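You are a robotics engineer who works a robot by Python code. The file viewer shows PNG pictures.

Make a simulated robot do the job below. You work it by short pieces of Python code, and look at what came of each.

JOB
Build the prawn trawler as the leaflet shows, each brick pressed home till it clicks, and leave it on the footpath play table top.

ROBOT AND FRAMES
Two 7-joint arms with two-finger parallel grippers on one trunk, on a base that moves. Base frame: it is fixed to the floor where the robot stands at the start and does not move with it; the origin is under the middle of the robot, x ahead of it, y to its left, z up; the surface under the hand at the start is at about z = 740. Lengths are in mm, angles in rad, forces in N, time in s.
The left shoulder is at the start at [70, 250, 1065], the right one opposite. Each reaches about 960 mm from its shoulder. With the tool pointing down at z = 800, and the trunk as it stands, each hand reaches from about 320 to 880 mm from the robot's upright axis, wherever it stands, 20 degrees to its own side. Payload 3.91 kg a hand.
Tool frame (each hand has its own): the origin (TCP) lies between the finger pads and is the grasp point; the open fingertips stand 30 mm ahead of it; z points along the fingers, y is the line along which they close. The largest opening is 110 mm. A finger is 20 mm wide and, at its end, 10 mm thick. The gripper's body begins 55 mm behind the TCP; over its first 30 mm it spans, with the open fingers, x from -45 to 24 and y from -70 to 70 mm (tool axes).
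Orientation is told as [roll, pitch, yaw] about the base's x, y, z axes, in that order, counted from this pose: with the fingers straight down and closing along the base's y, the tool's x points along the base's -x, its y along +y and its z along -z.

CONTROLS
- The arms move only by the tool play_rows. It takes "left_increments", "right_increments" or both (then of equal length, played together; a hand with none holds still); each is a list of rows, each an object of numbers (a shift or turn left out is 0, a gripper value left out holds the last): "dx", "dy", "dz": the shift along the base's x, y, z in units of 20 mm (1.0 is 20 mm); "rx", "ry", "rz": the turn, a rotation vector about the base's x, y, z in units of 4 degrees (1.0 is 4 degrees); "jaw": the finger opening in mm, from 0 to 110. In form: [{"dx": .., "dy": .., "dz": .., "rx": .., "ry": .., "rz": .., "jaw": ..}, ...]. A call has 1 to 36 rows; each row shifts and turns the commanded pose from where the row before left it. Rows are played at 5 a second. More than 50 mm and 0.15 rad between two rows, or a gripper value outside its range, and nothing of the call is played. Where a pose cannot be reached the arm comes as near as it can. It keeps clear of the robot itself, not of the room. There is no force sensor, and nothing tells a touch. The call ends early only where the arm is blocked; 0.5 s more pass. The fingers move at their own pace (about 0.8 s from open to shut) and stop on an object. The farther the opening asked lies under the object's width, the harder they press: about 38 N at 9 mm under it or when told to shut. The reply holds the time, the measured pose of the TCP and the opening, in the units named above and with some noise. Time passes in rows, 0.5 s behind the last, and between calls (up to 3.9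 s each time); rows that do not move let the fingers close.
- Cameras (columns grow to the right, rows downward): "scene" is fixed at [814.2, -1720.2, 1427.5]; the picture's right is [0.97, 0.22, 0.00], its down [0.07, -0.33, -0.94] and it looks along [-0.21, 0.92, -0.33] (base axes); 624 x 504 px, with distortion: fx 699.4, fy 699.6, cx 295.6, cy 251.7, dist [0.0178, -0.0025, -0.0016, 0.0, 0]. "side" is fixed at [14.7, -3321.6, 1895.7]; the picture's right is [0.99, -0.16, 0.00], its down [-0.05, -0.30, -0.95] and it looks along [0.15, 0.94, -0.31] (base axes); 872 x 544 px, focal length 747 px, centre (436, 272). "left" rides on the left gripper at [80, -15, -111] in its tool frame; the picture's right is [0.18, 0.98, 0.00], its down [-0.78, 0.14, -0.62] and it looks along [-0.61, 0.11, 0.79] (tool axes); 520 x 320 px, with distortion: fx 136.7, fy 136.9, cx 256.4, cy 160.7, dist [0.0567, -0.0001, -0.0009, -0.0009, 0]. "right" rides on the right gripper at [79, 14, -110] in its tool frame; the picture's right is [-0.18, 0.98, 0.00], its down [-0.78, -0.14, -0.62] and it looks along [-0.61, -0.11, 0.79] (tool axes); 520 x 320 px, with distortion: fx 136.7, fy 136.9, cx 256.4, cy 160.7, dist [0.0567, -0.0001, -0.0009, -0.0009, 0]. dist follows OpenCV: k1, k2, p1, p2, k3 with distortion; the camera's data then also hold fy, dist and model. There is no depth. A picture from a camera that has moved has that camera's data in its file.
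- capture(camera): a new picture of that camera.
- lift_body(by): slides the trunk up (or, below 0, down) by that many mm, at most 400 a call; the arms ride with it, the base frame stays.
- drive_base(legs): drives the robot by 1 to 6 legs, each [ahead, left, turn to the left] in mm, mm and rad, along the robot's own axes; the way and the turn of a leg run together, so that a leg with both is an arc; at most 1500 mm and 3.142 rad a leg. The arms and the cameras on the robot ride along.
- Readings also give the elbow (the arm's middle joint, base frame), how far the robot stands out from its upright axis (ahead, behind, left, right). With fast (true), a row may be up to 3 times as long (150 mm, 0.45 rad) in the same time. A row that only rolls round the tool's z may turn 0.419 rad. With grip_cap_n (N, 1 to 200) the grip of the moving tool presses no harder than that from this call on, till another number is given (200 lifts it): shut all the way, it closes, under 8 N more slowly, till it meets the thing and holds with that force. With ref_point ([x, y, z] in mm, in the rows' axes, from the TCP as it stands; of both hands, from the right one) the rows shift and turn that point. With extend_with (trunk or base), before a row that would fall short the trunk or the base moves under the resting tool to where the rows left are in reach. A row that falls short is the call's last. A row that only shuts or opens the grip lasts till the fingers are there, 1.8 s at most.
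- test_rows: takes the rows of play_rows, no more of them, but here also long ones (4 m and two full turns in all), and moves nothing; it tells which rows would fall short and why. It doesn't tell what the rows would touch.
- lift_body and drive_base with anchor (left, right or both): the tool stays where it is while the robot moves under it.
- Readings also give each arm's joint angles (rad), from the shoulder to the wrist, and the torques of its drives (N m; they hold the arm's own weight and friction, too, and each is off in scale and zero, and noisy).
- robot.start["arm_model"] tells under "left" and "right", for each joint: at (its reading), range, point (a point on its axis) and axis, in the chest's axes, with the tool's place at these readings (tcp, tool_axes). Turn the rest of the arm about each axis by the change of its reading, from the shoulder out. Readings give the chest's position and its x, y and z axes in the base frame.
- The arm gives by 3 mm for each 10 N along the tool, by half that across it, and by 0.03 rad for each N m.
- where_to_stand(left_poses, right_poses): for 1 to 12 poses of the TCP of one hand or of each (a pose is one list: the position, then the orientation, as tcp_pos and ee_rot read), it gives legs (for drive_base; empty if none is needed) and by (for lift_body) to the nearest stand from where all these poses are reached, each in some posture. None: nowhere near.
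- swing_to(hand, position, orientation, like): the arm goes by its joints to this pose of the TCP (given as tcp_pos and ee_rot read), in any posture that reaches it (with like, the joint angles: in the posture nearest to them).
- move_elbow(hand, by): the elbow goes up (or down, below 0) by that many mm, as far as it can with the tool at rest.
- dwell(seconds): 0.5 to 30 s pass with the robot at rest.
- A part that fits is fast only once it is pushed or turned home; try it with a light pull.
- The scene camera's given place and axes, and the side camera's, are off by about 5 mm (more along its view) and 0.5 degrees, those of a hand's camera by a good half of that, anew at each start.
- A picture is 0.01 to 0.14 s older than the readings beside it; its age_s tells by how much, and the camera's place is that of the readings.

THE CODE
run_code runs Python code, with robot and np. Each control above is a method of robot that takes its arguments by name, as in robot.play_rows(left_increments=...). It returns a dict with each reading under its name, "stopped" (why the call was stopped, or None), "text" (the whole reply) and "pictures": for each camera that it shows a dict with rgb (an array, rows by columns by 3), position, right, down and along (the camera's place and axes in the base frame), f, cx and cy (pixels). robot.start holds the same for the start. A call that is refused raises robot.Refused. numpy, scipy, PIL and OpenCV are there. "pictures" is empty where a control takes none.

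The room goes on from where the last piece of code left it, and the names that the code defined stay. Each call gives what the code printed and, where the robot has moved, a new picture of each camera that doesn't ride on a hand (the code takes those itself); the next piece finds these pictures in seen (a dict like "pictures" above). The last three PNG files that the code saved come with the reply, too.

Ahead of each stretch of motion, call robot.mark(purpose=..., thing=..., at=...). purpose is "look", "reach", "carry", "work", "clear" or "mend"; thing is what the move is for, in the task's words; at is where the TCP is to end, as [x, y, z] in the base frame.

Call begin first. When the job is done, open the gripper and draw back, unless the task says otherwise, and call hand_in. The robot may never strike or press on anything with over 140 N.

Request:
begin()

```text
The code runs in /workdir/runs/start0.
clock: 0.0
left_tcp_pos: [501.1, -2.3, 1047.2]
left_ee_rot: [0.0, 0.002, 0.0]
left_width: 109.9
left_joint angles: [1.581, 0.25, -1.126, 1.745, 1.663, -2.011, 1.518]
left_joint torques: [28.35, -0.4, 14.57, -0.29, 0.18, -0.16, 0.13]
left_elbow: [459.8, 330.1, 1075.0]
right_tcp_pos: [346.7, -452.9, 1066.3]
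right_ee_rot: [0.001, 0.001, 0.001]
right_width: 110.2
right_joint angles: [0.435, 2.098, -0.157, 2.185, 2.143, -1.546, 0.449]
right_joint torques: [3.64, 15.56, 8.68, -5.03, -0.02, -0.07, 0.15]
right_elbow: [4.8, -597.3, 1254.0]
trunk travel left (down, up): [-500.0, 440.0]
robot x, y, heading: [-0.9, 2.1, -0.001]
stands out: [546.0, 290.0, 403.0, 684.0]
chest position: [1.6, -0.9, 1067.2]
chest axes: [[1.0, 0.0, -0.0014], [0.0, 1.0, 0.0007], [0.0014, -0.0007, 1.0]]
at 0 s; pictures: scene, side
```

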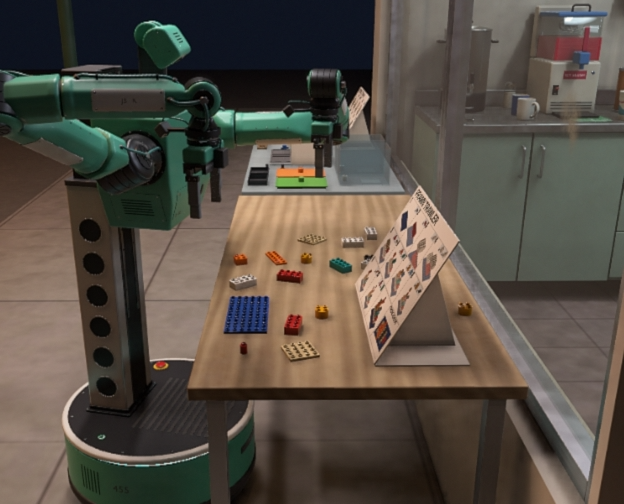

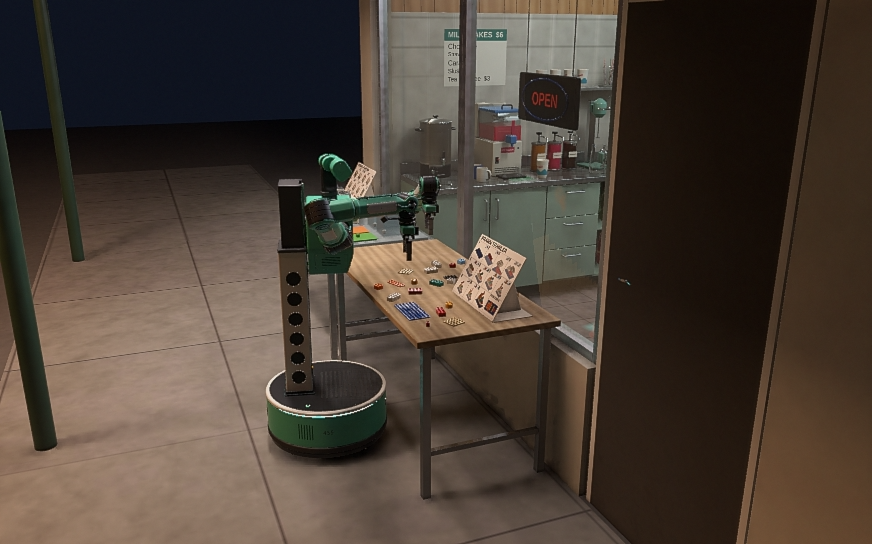

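```python
from PIL import Image
import cv2, json
print(robot.start.keys())
print(robot.start['arm_model'])
P={}
for c in ['left','right','scene']:
    r=robot.capture(camera=c)
    print(r['text'])
    p=r['pictures'][c]; P[c]=p
    print({k:v for k,v in p.items() if k!='rgb'})
def save(name,a,s=1):
    if s!=1: a=cv2.resize(a,None,fx=s,fy=s,interpolation=cv2.INTER_CUBIC)
    Image.fromarray(a).save(name)
save('l.png',P['left']['rgb'],3)
save('r.png',P['right']['rgb'],3)
save('s.png',P['scene']['rgb'][170:400,190:510],4)
```

```text
dict_keys(['stopped', 'text', 'clock', 'left_tcp_pos', 'left_ee_rot', 'left_width', 'left_joint angles', 'left_joint torques', 'left_elbow', 'right_tcp_pos', 'right_ee_rot', 'right_width', 'right_joint angles', 'right_joint torques', 'right_elbow', 'trunk travel left (down, up)', 'robot x, y, heading', 'stands out', 'chest position', 'chest axes', 'pictures', 'arm_model'])
{'left': {'at': [1.5804, 0.24976, -1.12504, 1.7455, 1.66382, -2.00975, 1.51861], 'range': [[-1.15192, 2.96706], [-0.40143, 2.56563], [-2.56563, 2.56563], [0.03491, 2.51327], [-2.86234, 2.86234], [-2.00713, 2.00713], [-3.00197, 3.00197]], 'point': [[68.5, 175.2, -1.5], [68.5, 250.8, -1.5], [184.8, 280.5, -0.3], [460.4, 332.2, 11.4], [485.8, 227.0, 63.5], [497.5, -0.3, 170.6], [497.6, -0.4, 115.6]], 'axis': [[0.0, -1.0, 0.0007], [-0.0111, 0.0007, 0.9999], [-0.9689, -0.2472, -0.0106], [0.1166, -0.4184, -0.9008], [-0.0465, 0.9036, -0.4257], [-0.9986, -0.0523, -0.0018], [-0.0019, 0.0007, 1.0]], 'slides': [False, False, False, False, False, False, False], 'tcp': [497.9, -0.5, -19.4], 'tool_axes': [[-1.0, -0.0001, -0.0019], [-0.0001, 1.0, -0.0007], [0.0019, -0.0007, -1.0]]}, 'right': {'at': [0.43441, 2.09754, -0.15778, 2.1855, 2.14274, -1.54636, 0.4482], 'range': [[-1.15192, 2.96706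], [-0.40143, 2.56563], [-2.56563, 2.56563], [0.03491, 2.51327], [-2.86234, 2.86234], [-2.00713, 2.00713], [-3.00197, 3.00197]], 'point': [[68.5, -173.6, -1.2], [68.5, -249.2, -1.2], [43.0, -352.9, 53.6], [2.6, -596.4, 187.3], [116.8, -560.1, 195.4], [343.4, -450.9, 189.6], [343.5, -450.9, 134.6]], 'axis': [[0.0, -1.0, 0.0007], [-0.9065, -0.0003, -0.4222], [-0.2123, -0.8641, 0.4564], [-0.218, 0.4972, 0.8398], [0.9006, 0.4339, -0.0231], [0.4341, -0.9009, 0.0014], [0.0019, -0.0007, -1.0]], 'slides': [False, False, False, False, False, False, False], 'tcp': [343.8, -451.0, -0.4], 'tool_axes': [[-1.0, -0.0008, -0.0019], [-0.0008, 1.0, -0.0007], [0.0019, -0.0007, -1.0]]}}
taken
{'position': array([ 421.5,  -15.7, 1158.8]), 'right': array([-1.790e-01,  9.839e-01,  9.000e-04]), 'down': array([0.775 , 0.1405, 0.6163]), 'along': array([ 0.6062,  0.111 , -0.7876]), 'f': 136.7, 'cx': 256.4, 'cy': 160.7, 'fy': 136.9, 'dist': array([ 0.0567, -0.0001, -0.0009, -0.0009,  0.    ]), 'model': 'radial', 'age_s': 0.052}
taken
{'position': array([ 268.8, -437.2, 1176.5]), 'right': array([ 1.774e-01,  9.841e-01, -7.000e-04]), 'down': array([ 0.7757, -0.1394,  0.6155]), 'along': array([ 0.6057, -0.1097, -0.7881]), 'f': 136.7, 'cx': 256.4, 'cy': 160.7, 'fy': 136.9, 'dist': array([ 0.0567, -0.0001, -0.0009, -0.0009,  0.    ]), 'model': 'radial', 'age_s': 0.031}
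taken
{'position': array([  814.2, -1720.2,  1427.5]), 'right': array([0.9749, 0.2229, 0.    ]), 'down': array([ 0.0744, -0.3255, -0.9426]), 'along': array([-0.2101,  0.9189, -0.3339]), 'f': 699.4, 'cx': 295.6, 'cy': 251.7, 'fy': 699.6, 'dist': array([ 0.0178, -0.0025, -0.0016,  0.    ,  0.    ]), 'model': 'radial', 'age_s': 0.045}
at 0 s; pictures: l.png, r.png, s.png
```

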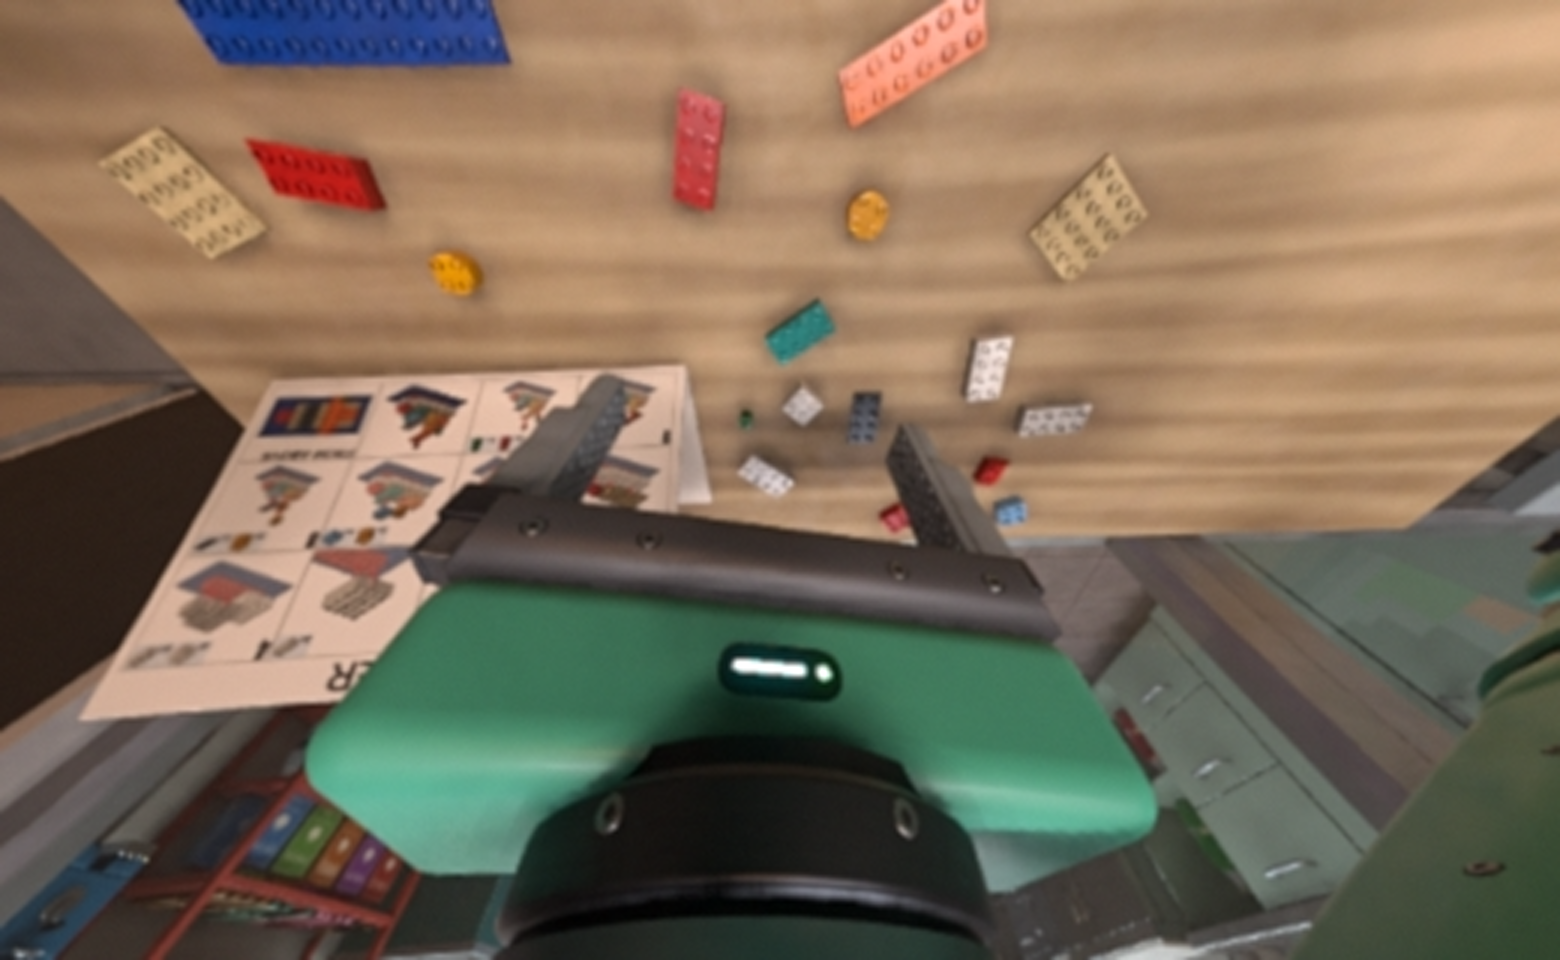

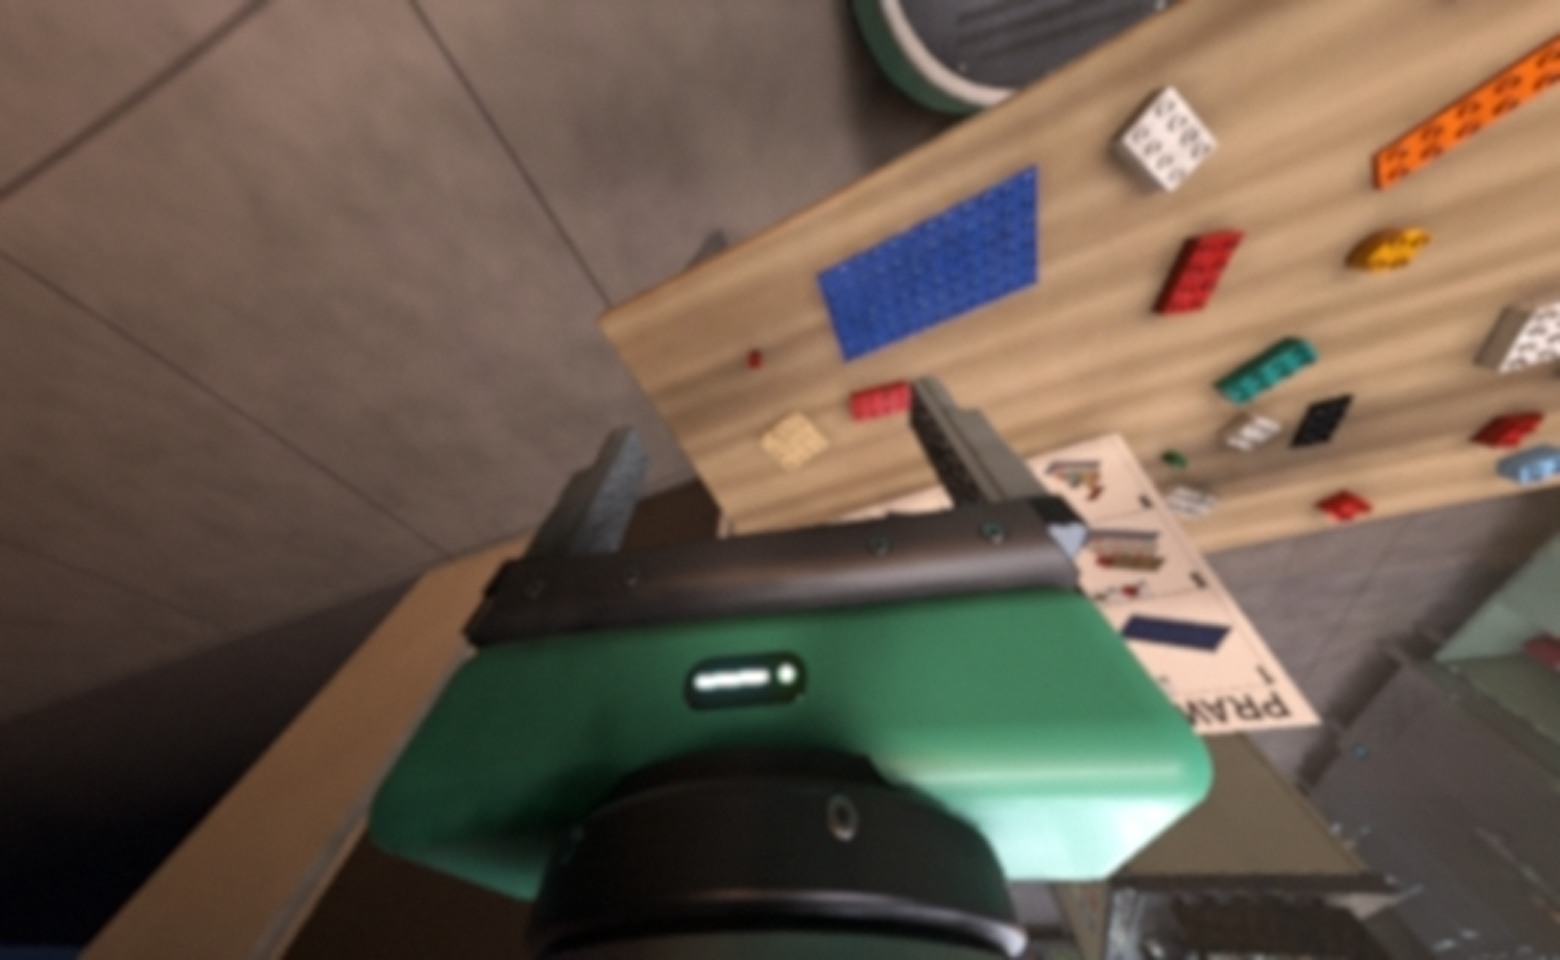

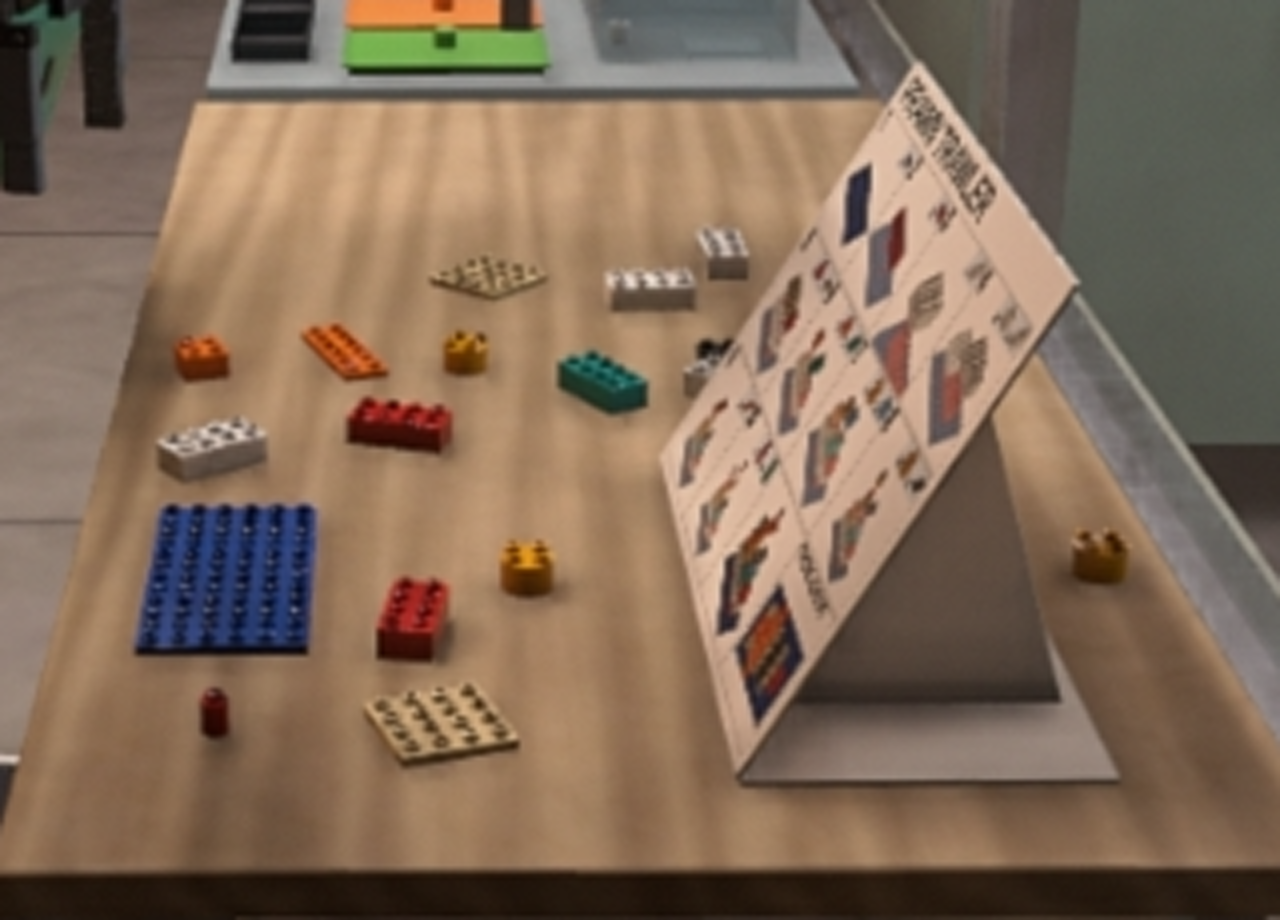

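```python
from scipy.spatial.transform import Rotation as Rot
def cam_R(p):
    R=np.stack([np.array(p['right'],float),np.array(p['down'],float),np.array(p['along'],float)])
    u,s,vt=np.linalg.svd(R); return u@vt
def Kd(p):
    K=np.array([[p['f'],0,p['cx']],[0,p.get('fy',p['f']),p['cy']],[0,0,1.]])
    return K,np.array(p.get('dist',np.zeros(5)),float)
def proj(p,X):
    X=np.asarray(X,float); sh=X.shape[:-1]; X=X.reshape(-1,3)
    c=(X-np.array(p['position']))@cam_R(p).T
    K,d=Kd(p)
    z=np.maximum(c[:,2],1e-3)
    x=c[:,0]/z;y=c[:,1]/z; r2=x*x+y*y
    r2c=np.minimum(r2,30)
    k=1+d[0]*r2c+d[1]*r2c**2+d[4]*r2c**3
    xd=x*k+2*d[2]*x*y+d[3]*(r2+2*x*x); yd=y*k+d[2]*(r2+2*y*y)+2*d[3]*x*y
    return np.stack([K[0,0]*xd+K[0,2],K[1,1]*yd+K[1,2]],-1).reshape(sh+(2,))
def ray(p,uv):
    uv=np.asarray(uv,float); sh=uv.shape[:-1]; uv=uv.reshape(-1,2)
    K,d=Kd(p)
    xd=(uv[:,0]-K[0,2])/K[0,0]; yd=(uv[:,1]-K[1,2])/K[1,1]
    x=xd.copy();y=yd.copy()
    for i in range(60):
        r2=x*x+y*y;k=1+d[0]*r2+d[1]*r2**2+d[4]*r2**3
        x=0.5*x+0.5*(xd-2*d[2]*x*y-d[3]*(r2+2*x*x))/k; y=0.5*y+0.5*(yd-d[2]*(r2+2*y*y)-2*d[3]*x*y)/k
    v=np.stack([x,y,np.ones_like(x)],-1)@cam_R(p)
    return (v/np.linalg.norm(v,axis=1,keepdims=True)).reshape(sh+(3,))
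def onz(p,uv,z):
    v=ray(p,uv); o=np.array(p['position'],float)
    return o+v*((z-o[2])/v[...,2])[...,None]
def tri(obs):
    A=np.zeros((3,3));b=np.zeros(3)
    for p,uv in obs:
        v=ray(p,uv);M=np.eye(3)-np.outer(v,v);A+=M;b+=M@np.array(p['position'])
    X=np.linalg.solve(A,b)
    return X,[np.round(proj(p,X)-uv,1) for p,uv in obs]
def avg(c,n=8):
    ps=[robot.capture(camera=c)['pictures'][c] for i in range(n)]
    p=dict(ps[0]); p['rgb']=np.clip(np.mean([q['rgb'].astype(float) for q in ps],0)+.5,0,255).astype(np.uint8)
    p['f32']=np.mean([q['rgb'].astype(np.float32) for q in ps],0)
    for k in ['position','right','down','along']: p[k]=np.mean([q[k] for q in ps],0)
    p['possd']=np.std([q['position'] for q in ps],0)
    return p
def plane_img(p,O,U,V,w,h,s):
    a,b=np.meshgrid((np.arange(int(w*s))+.5)/s,(np.arange(int(h*s))+.5)/s)
    X=np.array(O,float)+a[...,None]*np.array(U,float)+b[...,None]*np.array(V,float)
    uv=proj(p,X).astype(np.float32)
    return cv2.remap(p['rgb'],uv[...,0],uv[...,1],cv2.INTER_CUBIC)
def top(p,x0,x1,y0,y1,z,s,grid=50):
    # up = +x, left = +y
    im=plane_img(p,[x1,y1,z],[0,-1,0],[-1,0,0],y1-y0,x1-x0,s).copy()
    if grid:
        for x in np.arange(np.ceil(x0/grid)*grid,x1,grid):
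            r=int((x1-x)*s); cv2.line(im,(0,r),(8,r),(255,255,0),1); cv2.putText(im,str(int(x)),(10,r+4),0,0.4,(255,255,0),1)
        for y in np.arange(np.ceil(y0/grid)*grid,y1,grid):
            c=int((y1-y)*s); cv2.line(im,(c,0),(c,8),(255,255,0),1); cv2.putText(im,str(int(y)),(c-12,20),0,0.4,(255,255,0),1)
    return im
A0={c:avg(c,10) for c in ['left','right','scene','side']}
print(robot.capture(camera='left').keys())
for c in A0: print(c,A0[c]['possd'])
save('t1.png',top(A0['left'],280,950,-550,550,750,1.4))
save('t2.png',top(A0['scene'],280,950,-550,550,750,1.4))
save('t3.png',A0['side']['rgb'][220:360,340:570],6)
S=A0['scene'];L=A0['left'];Rr=A0['right']
f4=lambda u,v:np.array([190+(u+.5)/4-.5,170+(v+.5)/4-.5]); f3=lambda u,v:np.array([(u+.5)/3-.5,(v+.5)/3-.5])
print('bl',tri([(S,f4(660,458)),(L,f3(685,366)),(Rr,f3(1118,434))]))
print('br',tri([(S,f4(738,775)),(L,f3(273,380))]))
print('tl',tri([(S,f4(916,62)),(Rr,f3(1322,722))]))
print('tr',tri([(S,f4(1078,287)),(L,f3(82,718))]))
```

```text
dict_keys(['stopped', 'text', 'taken', 'pictures'])
left [0.00000000e+00 0.00000000e+00 2.27373675e-13]
right [5.68434189e-14 5.68434189e-14 0.00000000e+00]
scene [1.13686838e-13 2.27373675e-13 0.00000000e+00]
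side [0.00000000e+00 4.54747351e-13 2.27373675e-13]
bl (array([597.34878026, -76.53363343, 751.61863004]), [array([1.8, 1.3]), array([-1.7, -1.4]), array([ 2.8, -0.1])])
br (array([ 693.19518058, -467.55556844,  749.04254252]), [array([ 1.9, -0.6]), array([-0.7, -1.4])])
tl (array([ 735.67376052,  -49.59471486, 1008.33461223]), [array([-0.6,  2.6]), array([3.4, 2.9])])
tr (array([ 835.28647697, -430.38237811, 1003.20499468]), [array([-0.4,  0.6]), array([-0.2,  0.7])])
at 0 s; pictures: t1.png, t2.png, t3.png
```

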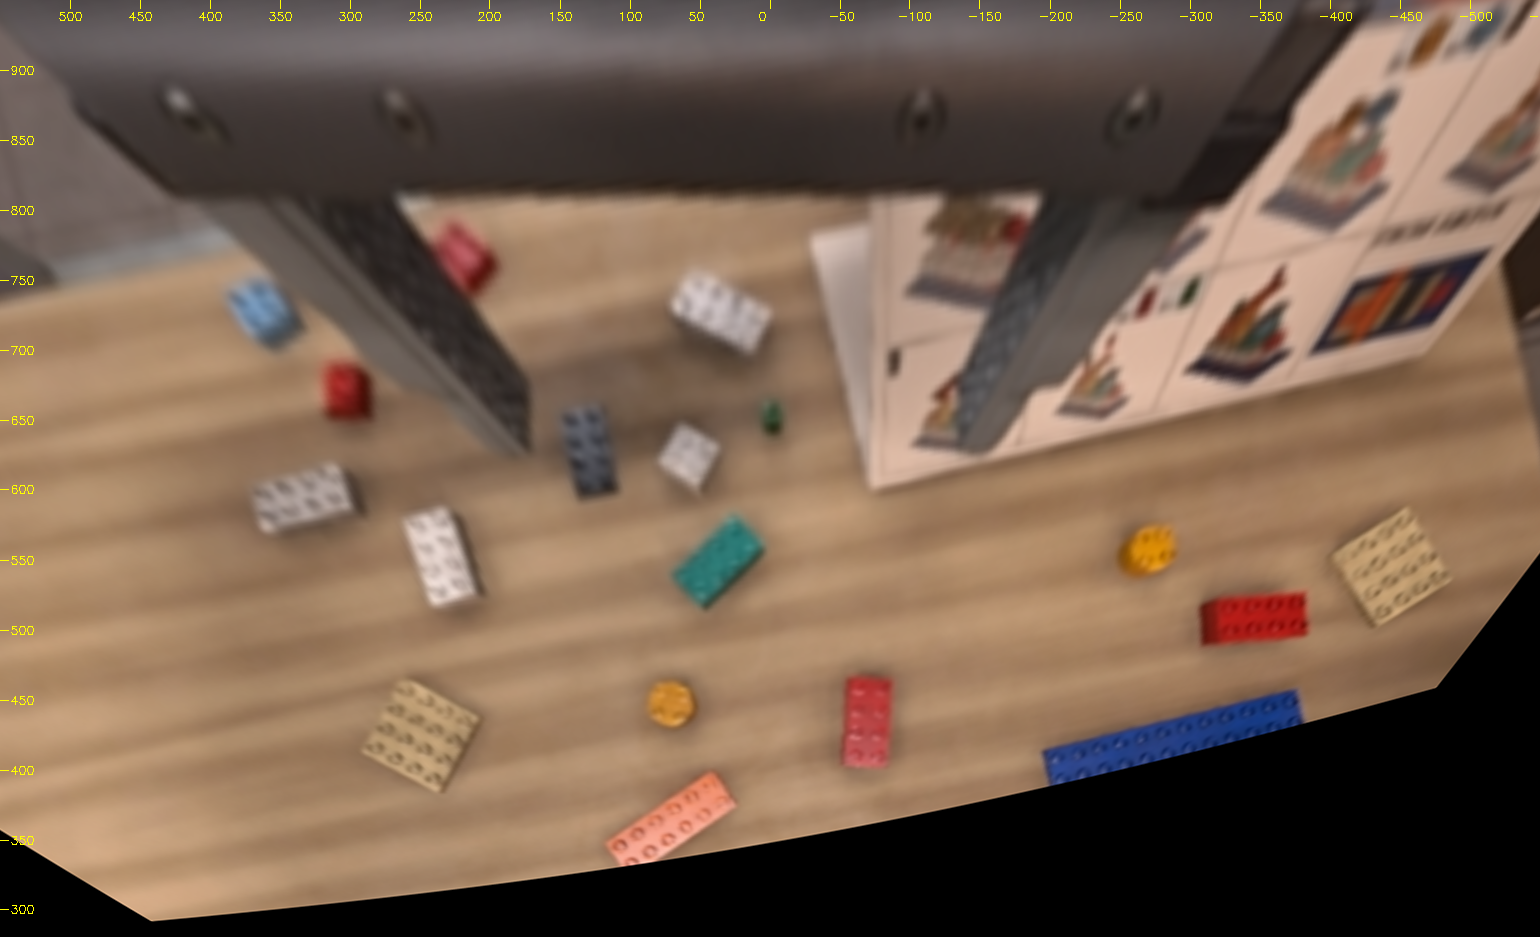

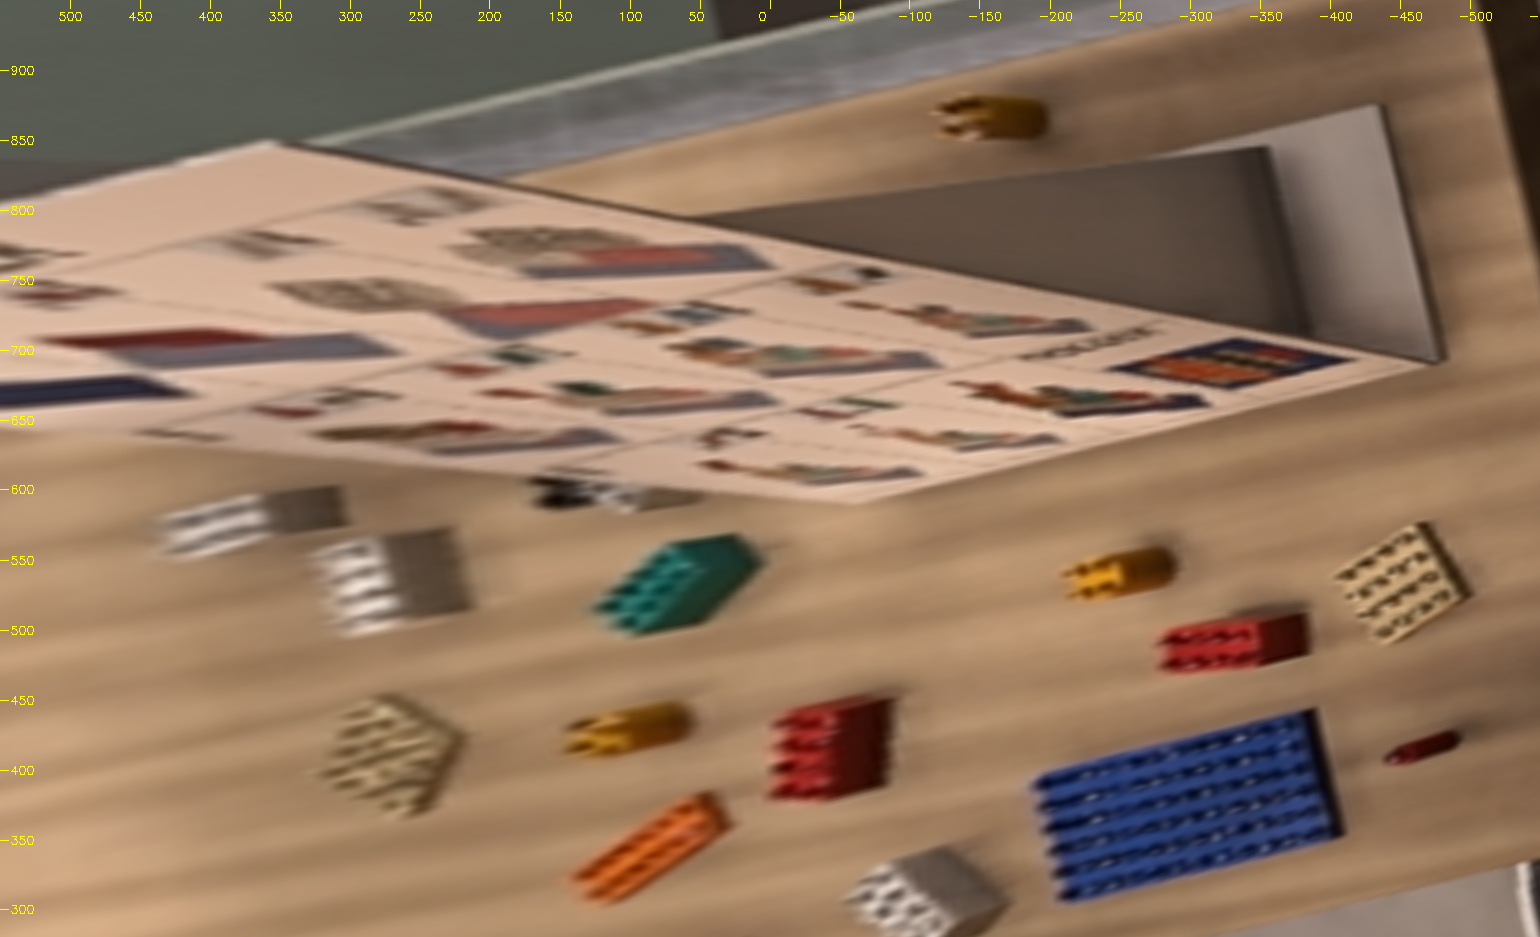

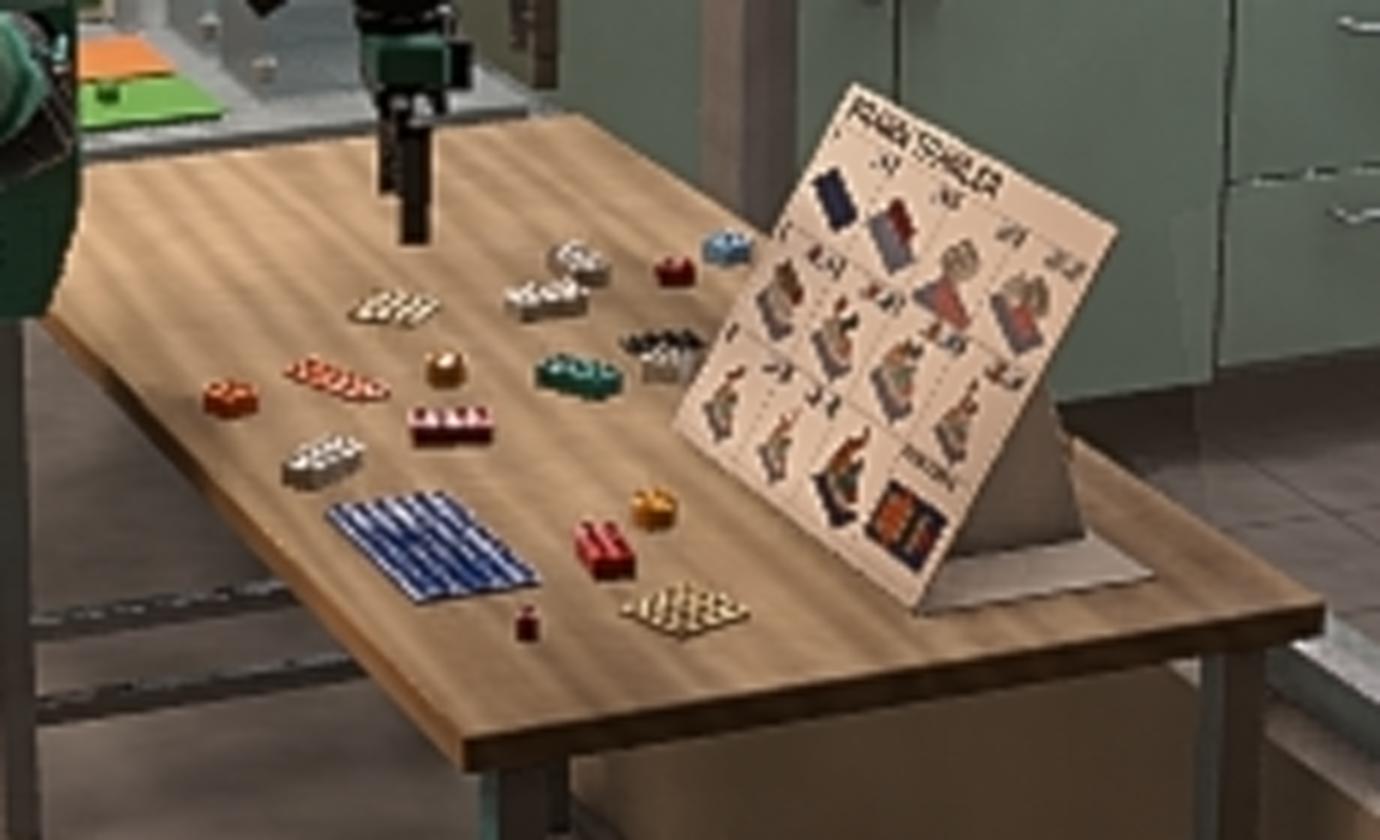

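```python
def rect4(p,q,w=1600,h=1200):
    H=cv2.getPerspectiveTransform(np.float32([[0,0],[w,0],[w,h],[0,h]]),np.float32(q))
    return cv2.warpPerspective(p['rgb'],H,(w,h),flags=cv2.INTER_CUBIC|cv2.WARP_INVERSE_MAP)
save('a.png',rect4(S,[f4(916,62),f4(1078,287),f4(738,775),f4(660,458)]))
f6=lambda u,v:np.array([340+(u+.5)/6-.5,220+(v+.5)/6-.5])
save('b.png',rect4(A0['side'],[f6(853,84),f6(1118,229),f6(916,611),f6(672,424)]))
```

```text
at 0 s; pictures: a.png, b.png
```

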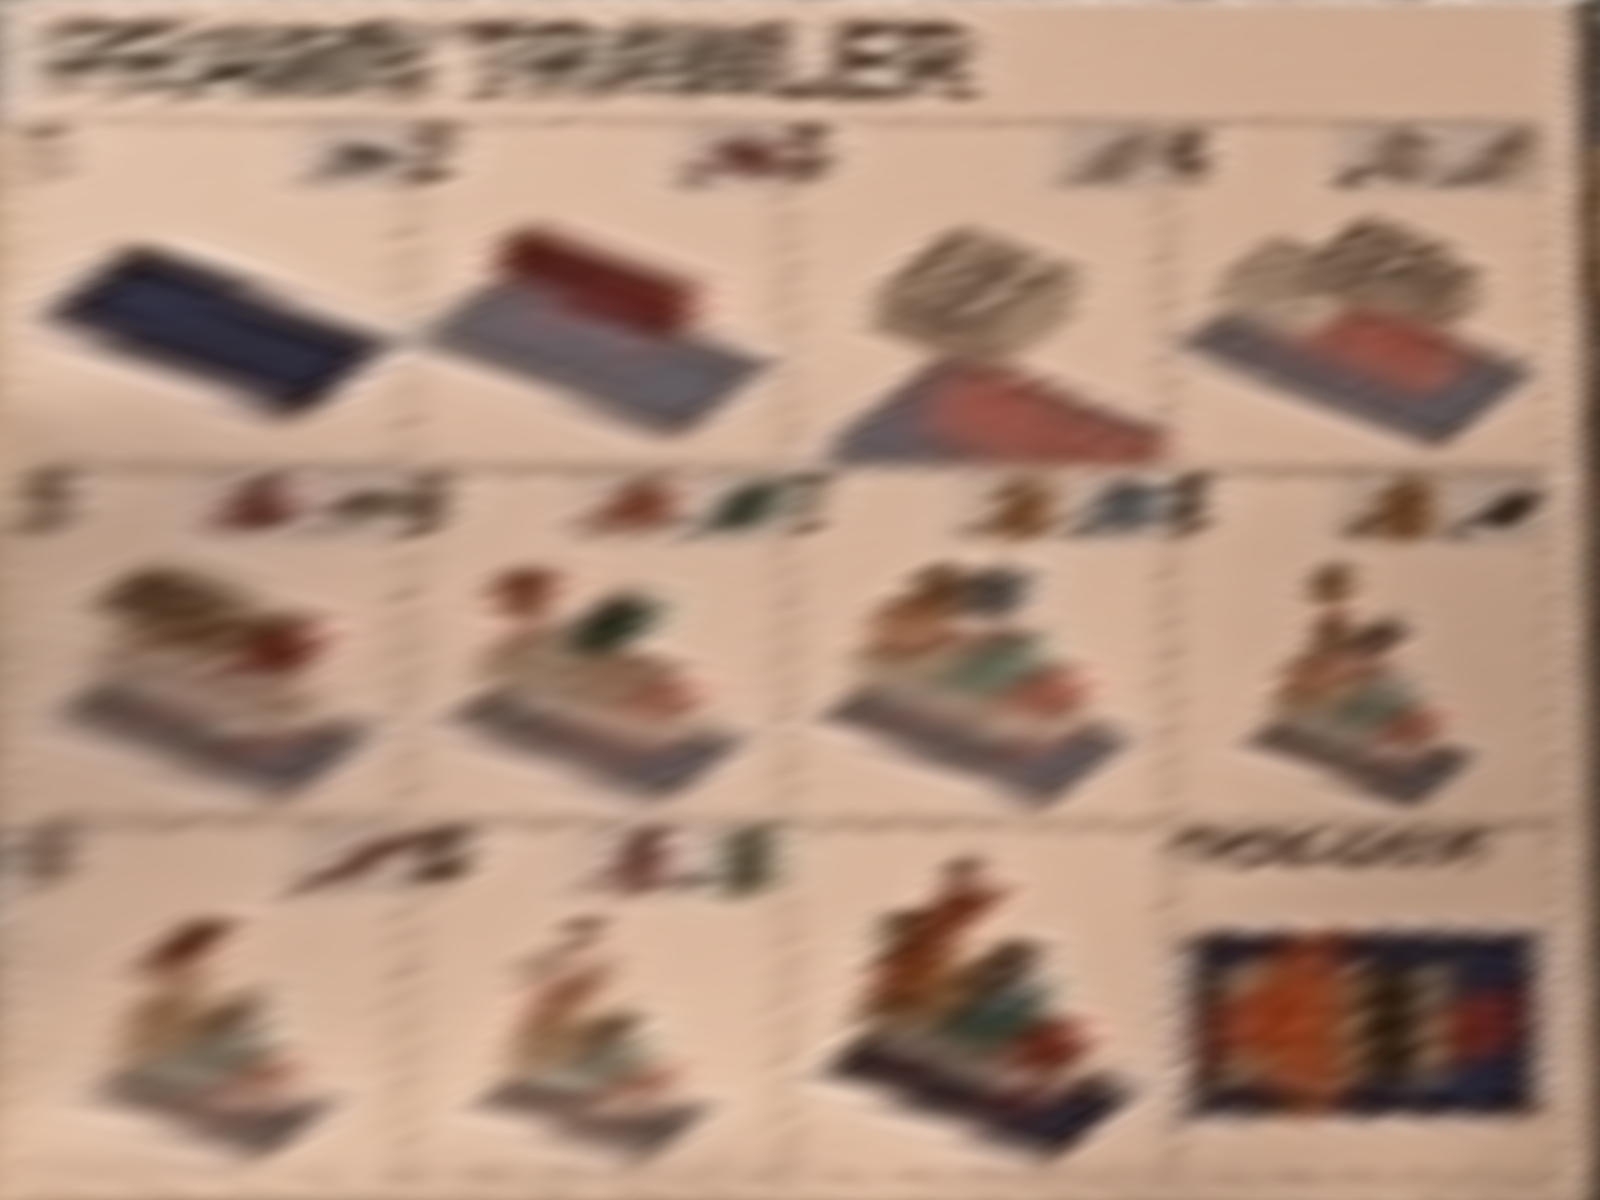

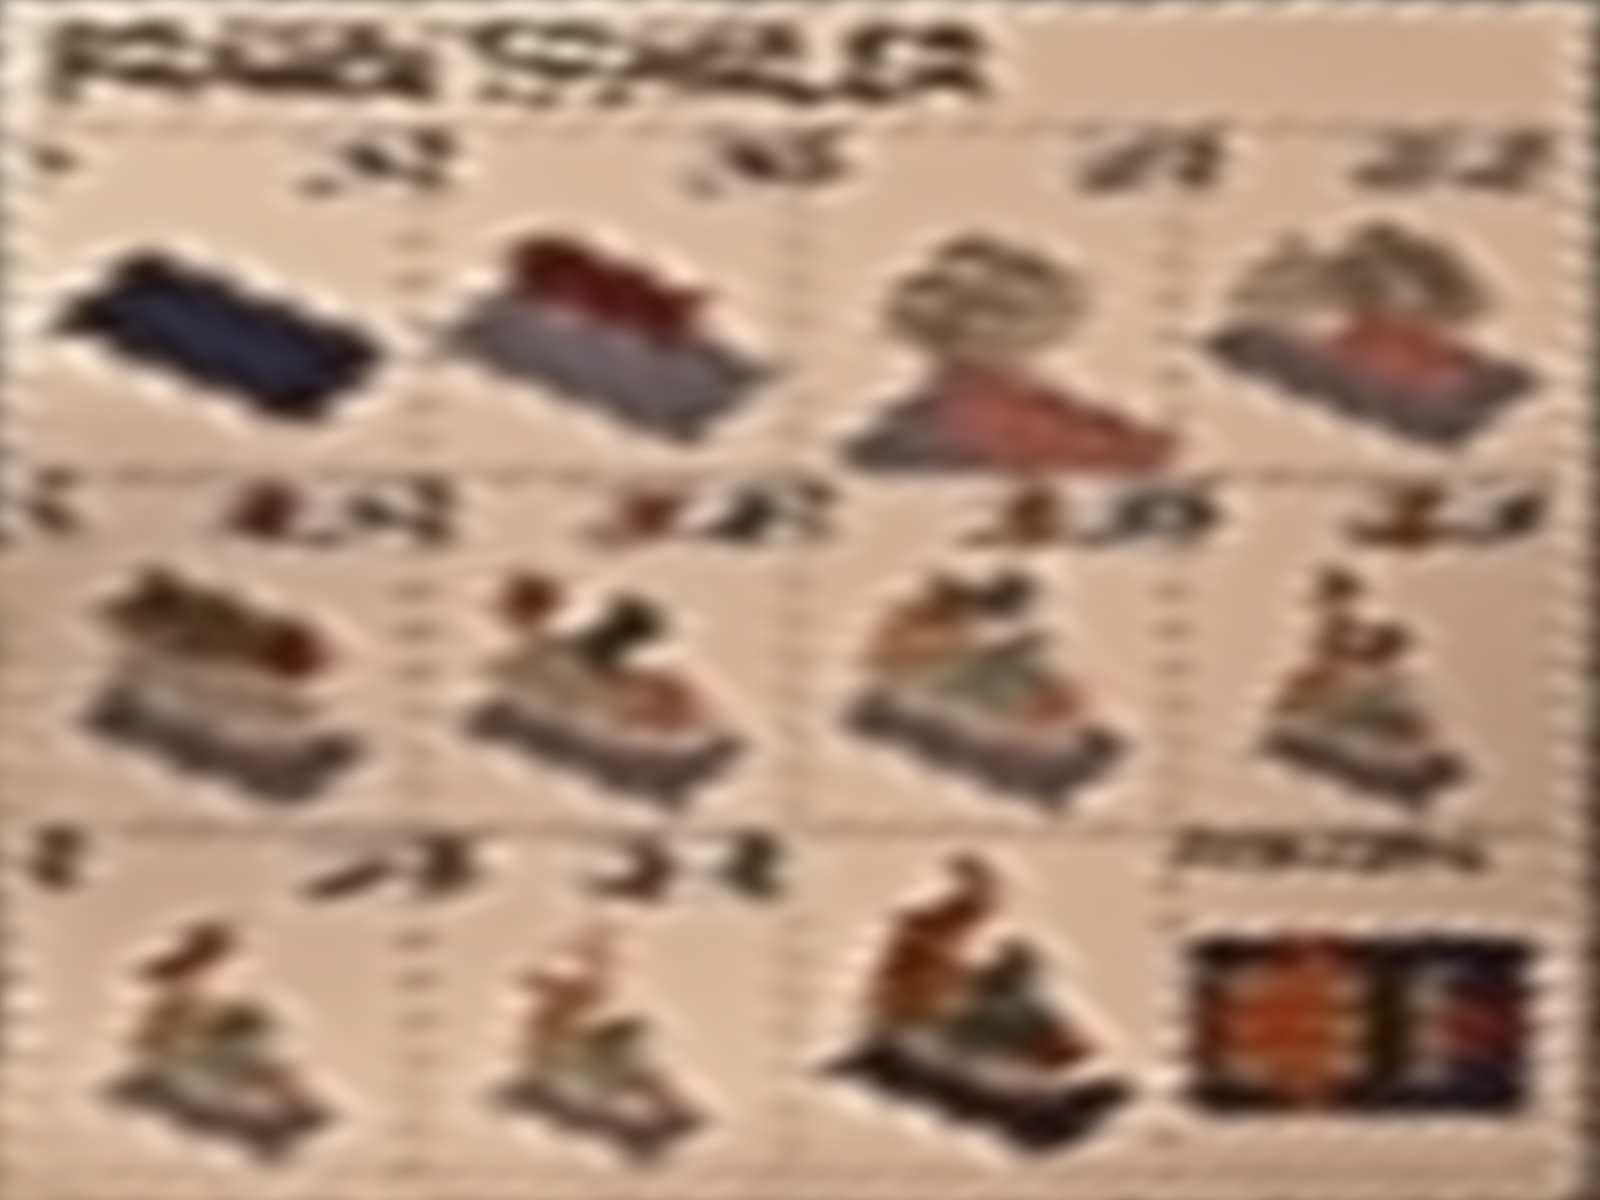

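```python
import pickle, time
R0=np.diag([-1.,1,-1])
def rpy2R(rpy): return Rot.from_euler('xyz',rpy).as_matrix()@R0
def R2rpy(R): return Rot.from_matrix(R@R0.T).as_euler('xyz')
def Ryaw(deg): return rpy2R([0,0,np.radians(deg)])
last=dict(robot.start)
def meas(h,r=None):
    r=r or last
    return np.array(r[h+'_tcp_pos'],float),rpy2R(r[h+'_ee_rot'])
cmd={h:meas(h) for h in ['left','right']}
cmd={h:(cmd[h][0],R0.copy()) for h in cmd}
jawc={'left':110,'right':110}
# camera mounts in the tool frame
mount={}
for h in ['left','right']:
    p,R=meas(h); c=A0[h]
    mount[h]=(R.T@(c['position']-p), R.T@cam_R(c).T)
    print(h,mount[h])
def path_rows(start,wps,j0,vmax=40,wmax=0.13,ease=True,blend=True):
    """wps: list of (pos,R,jaw or None). Smooth rows through the waypoints."""
    Ps=[np.array(start[0],float)]+[np.array(w[0],float) for w in wps]
    Rs=[start[1]]+[w[1] for w in wps]
    Js=[j0]
    for w in wps: Js.append(Js[-1] if (len(w)<3 or w[2] is None) else w[2])
    seg=[]
    for i in range(len(wps)):
        v=wps[i][3] if len(wps[i])>3 else vmax
        d=np.linalg.norm(Ps[i+1]-Ps[i]); a=Rot.from_matrix(Rs[i+1]@Rs[i].T).magnitude()
        seg.append(max(d/v,a/wmax,1e-3))
    T=np.concatenate([[0],np.cumsum(seg)]); tot=T[-1]
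    if ease and tot>1.5:
        n=int(np.ceil(tot+1.0)); w=np.ones(n); w[0]=0.55; w[-1]=0.45
    else:
        n=int(np.ceil(tot-1e-6)); n=max(n,1); w=np.ones(n)
    ts=np.cumsum(w)/w.sum()*tot
    rows=[];pp,RR=Ps[0],Rs[0];poses=[]
    for t in ts:
        i=min(np.searchsorted(T,t-1e-9)-1,len(wps)-1); i=max(i,0); s=min(1,(t-T[i])/seg[i])
        p=Ps[i]+(Ps[i+1]-Ps[i])*s
        R=Rot.from_rotvec(Rot.from_matrix(Rs[i+1]@Rs[i].T).as_rotvec()*s).as_matrix()@Rs[i]
        d=(p-pp)/20; rv=np.degrees(Rot.from_matrix(R@RR.T).as_rotvec())/4
        row=dict(dx=d[0],dy=d[1],dz=d[2],rx=rv[0],ry=rv[1],rz=rv[2])
        if Js[i+1]!=j0 or Js[i]!=j0: row['jaw']=Js[i+1]
        rows.append({k:float(v) for k,v in row.items()}); pp,RR=p,R; poses.append((p,R))
    return rows,poses,Js[-1]
def test(h,wps,**k):
    rows,poses,j=path_rows(cmd[h],wps,jawc[h],**k)
    r=robot.test_rows(**{h+'_increments':rows}); print(len(rows),'rows:',r['text']); return r
LOG=[]
def report(h):
    p,R=meas(h); e=np.degrees(Rot.from_matrix(R@cmd[h][1].T).as_rotvec())
    print(h,'t',last['clock'],'pos',p,'err',np.round(p-cmd[h][0],1),'rot err deg',np.round(e,2),'w',last[h+'_width'],'stopped',last['stopped'])
def go(h,wps,extra={},hold=0,**k):
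    global last
    rows,poses,j=path_rows(cmd[h],wps,jawc[h],**k)
    rows+= [{'dx':0.0}]*hold
    assert len(rows)<=36,len(rows)
    r=robot.play_rows(**{h+'_increments':rows},**extra)
    last=r; cmd[h]=poses[-1]; jawc[h]=j
    LOG.append((h,cmd[h],{k:v for k,v in r.items() if k!='pictures'}))
    report(h)
    if r['stopped']: print(r['text'])
    return r
TL=np.array([736,-50,1008.]);BL=np.array([597,-76.5,750]);BR=np.array([693,-467.5,749]);TR=np.array([835,-432,1004.])
U=(BR-BL+TR-TL);U[2]=0;U/=np.linalg.norm(U); D=(BL-TL+BR-TR);D-=U*(D@U);D/=np.linalg.norm(D);N=np.cross(D,U)
print(U,D,N)
def lookpose(u,v,d,th,h='left'):
    # camera foot point at (u,v) on the leaflet, distance d; optical axis tipped up by 38+th
    a=np.radians(38+th)
    along=-N*np.cos(a)-D*np.sin(a); right=-U; down=np.cross(along,right)
    Rc=np.stack([right,down,along],1); R=Rc@mount[h][1].T
    c=TL+U*u+D*v+N*d
    p=c-R@mount[h][0]
    tips=[p+R@np.array([x,y,30]) for x in(-10,10) for y in(-65,65)]
    return p,R,[round(float((t-TL)@N)) for t in tips],c
for v in [130,215,300]:
    p,R,cl,c=lookpose(200,v,150,18); print(p.round(),R2rpy(R).round(2),cl,c.round())
wp=[lookpose(200,v,150,18)[:2] for v in [130,215,300]]
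r=test('left',wp)
print(r.keys())
```

```text
left (array([  79.82304065,  -13.4       , -111.44057691]), array([[ 1.79016813e-01, -7.73697246e-01, -6.07738062e-01],
       [ 9.83845878e-01,  1.40453185e-01,  1.10996357e-01],
       [-5.18829551e-04, -6.17790802e-01,  7.86342328e-01]]))
right (array([  77.99442209,   15.88800629, -110.1062277 ]), array([[-0.17837914, -0.77493372, -0.60634859],
       [ 0.98396071, -0.13955467, -0.11111174],
       [ 0.00148545, -0.61644321,  0.78739797]]))
[ 0.24460109 -0.9696238   0.        ] [-0.4742001  -0.11962357 -0.87225252] [-0.8457568  -0.21335392  0.48905576]
[ 718. -262. 1025.] [ 0.72 -1.3  -0.5 ] [40, 47, 34, 41] [ 596. -291.  968.]
[ 678. -272.  951.] [ 0.72 -1.3  -0.5 ] [40, 47, 34, 41] [ 556. -302.  894.]
[ 638. -282.  877.] [ 0.72 -1.3  -0.5 ] [40, 47, 34, 41] [ 516. -312.  820.]
16 rows: left hand would fall short: row 11, 12, 14, 15 (row 11: joint 2 at its end (1 is at the shoulder); short by 20.0 mm and 0.087 rad; no clear posture reaches the last pose from here; it does with the base -71.0 mm ahead and -71.0 to the left; it does with the tool turned by [-0.052, 0.035, -0.244] rad about the base axes; with extend_with the robot looks for a place from which the rows are in reach)
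dict_keys(['stopped', 'text', 'left hand would fall short', 'pictures'])
at 0 s; pictures: scene, side
```

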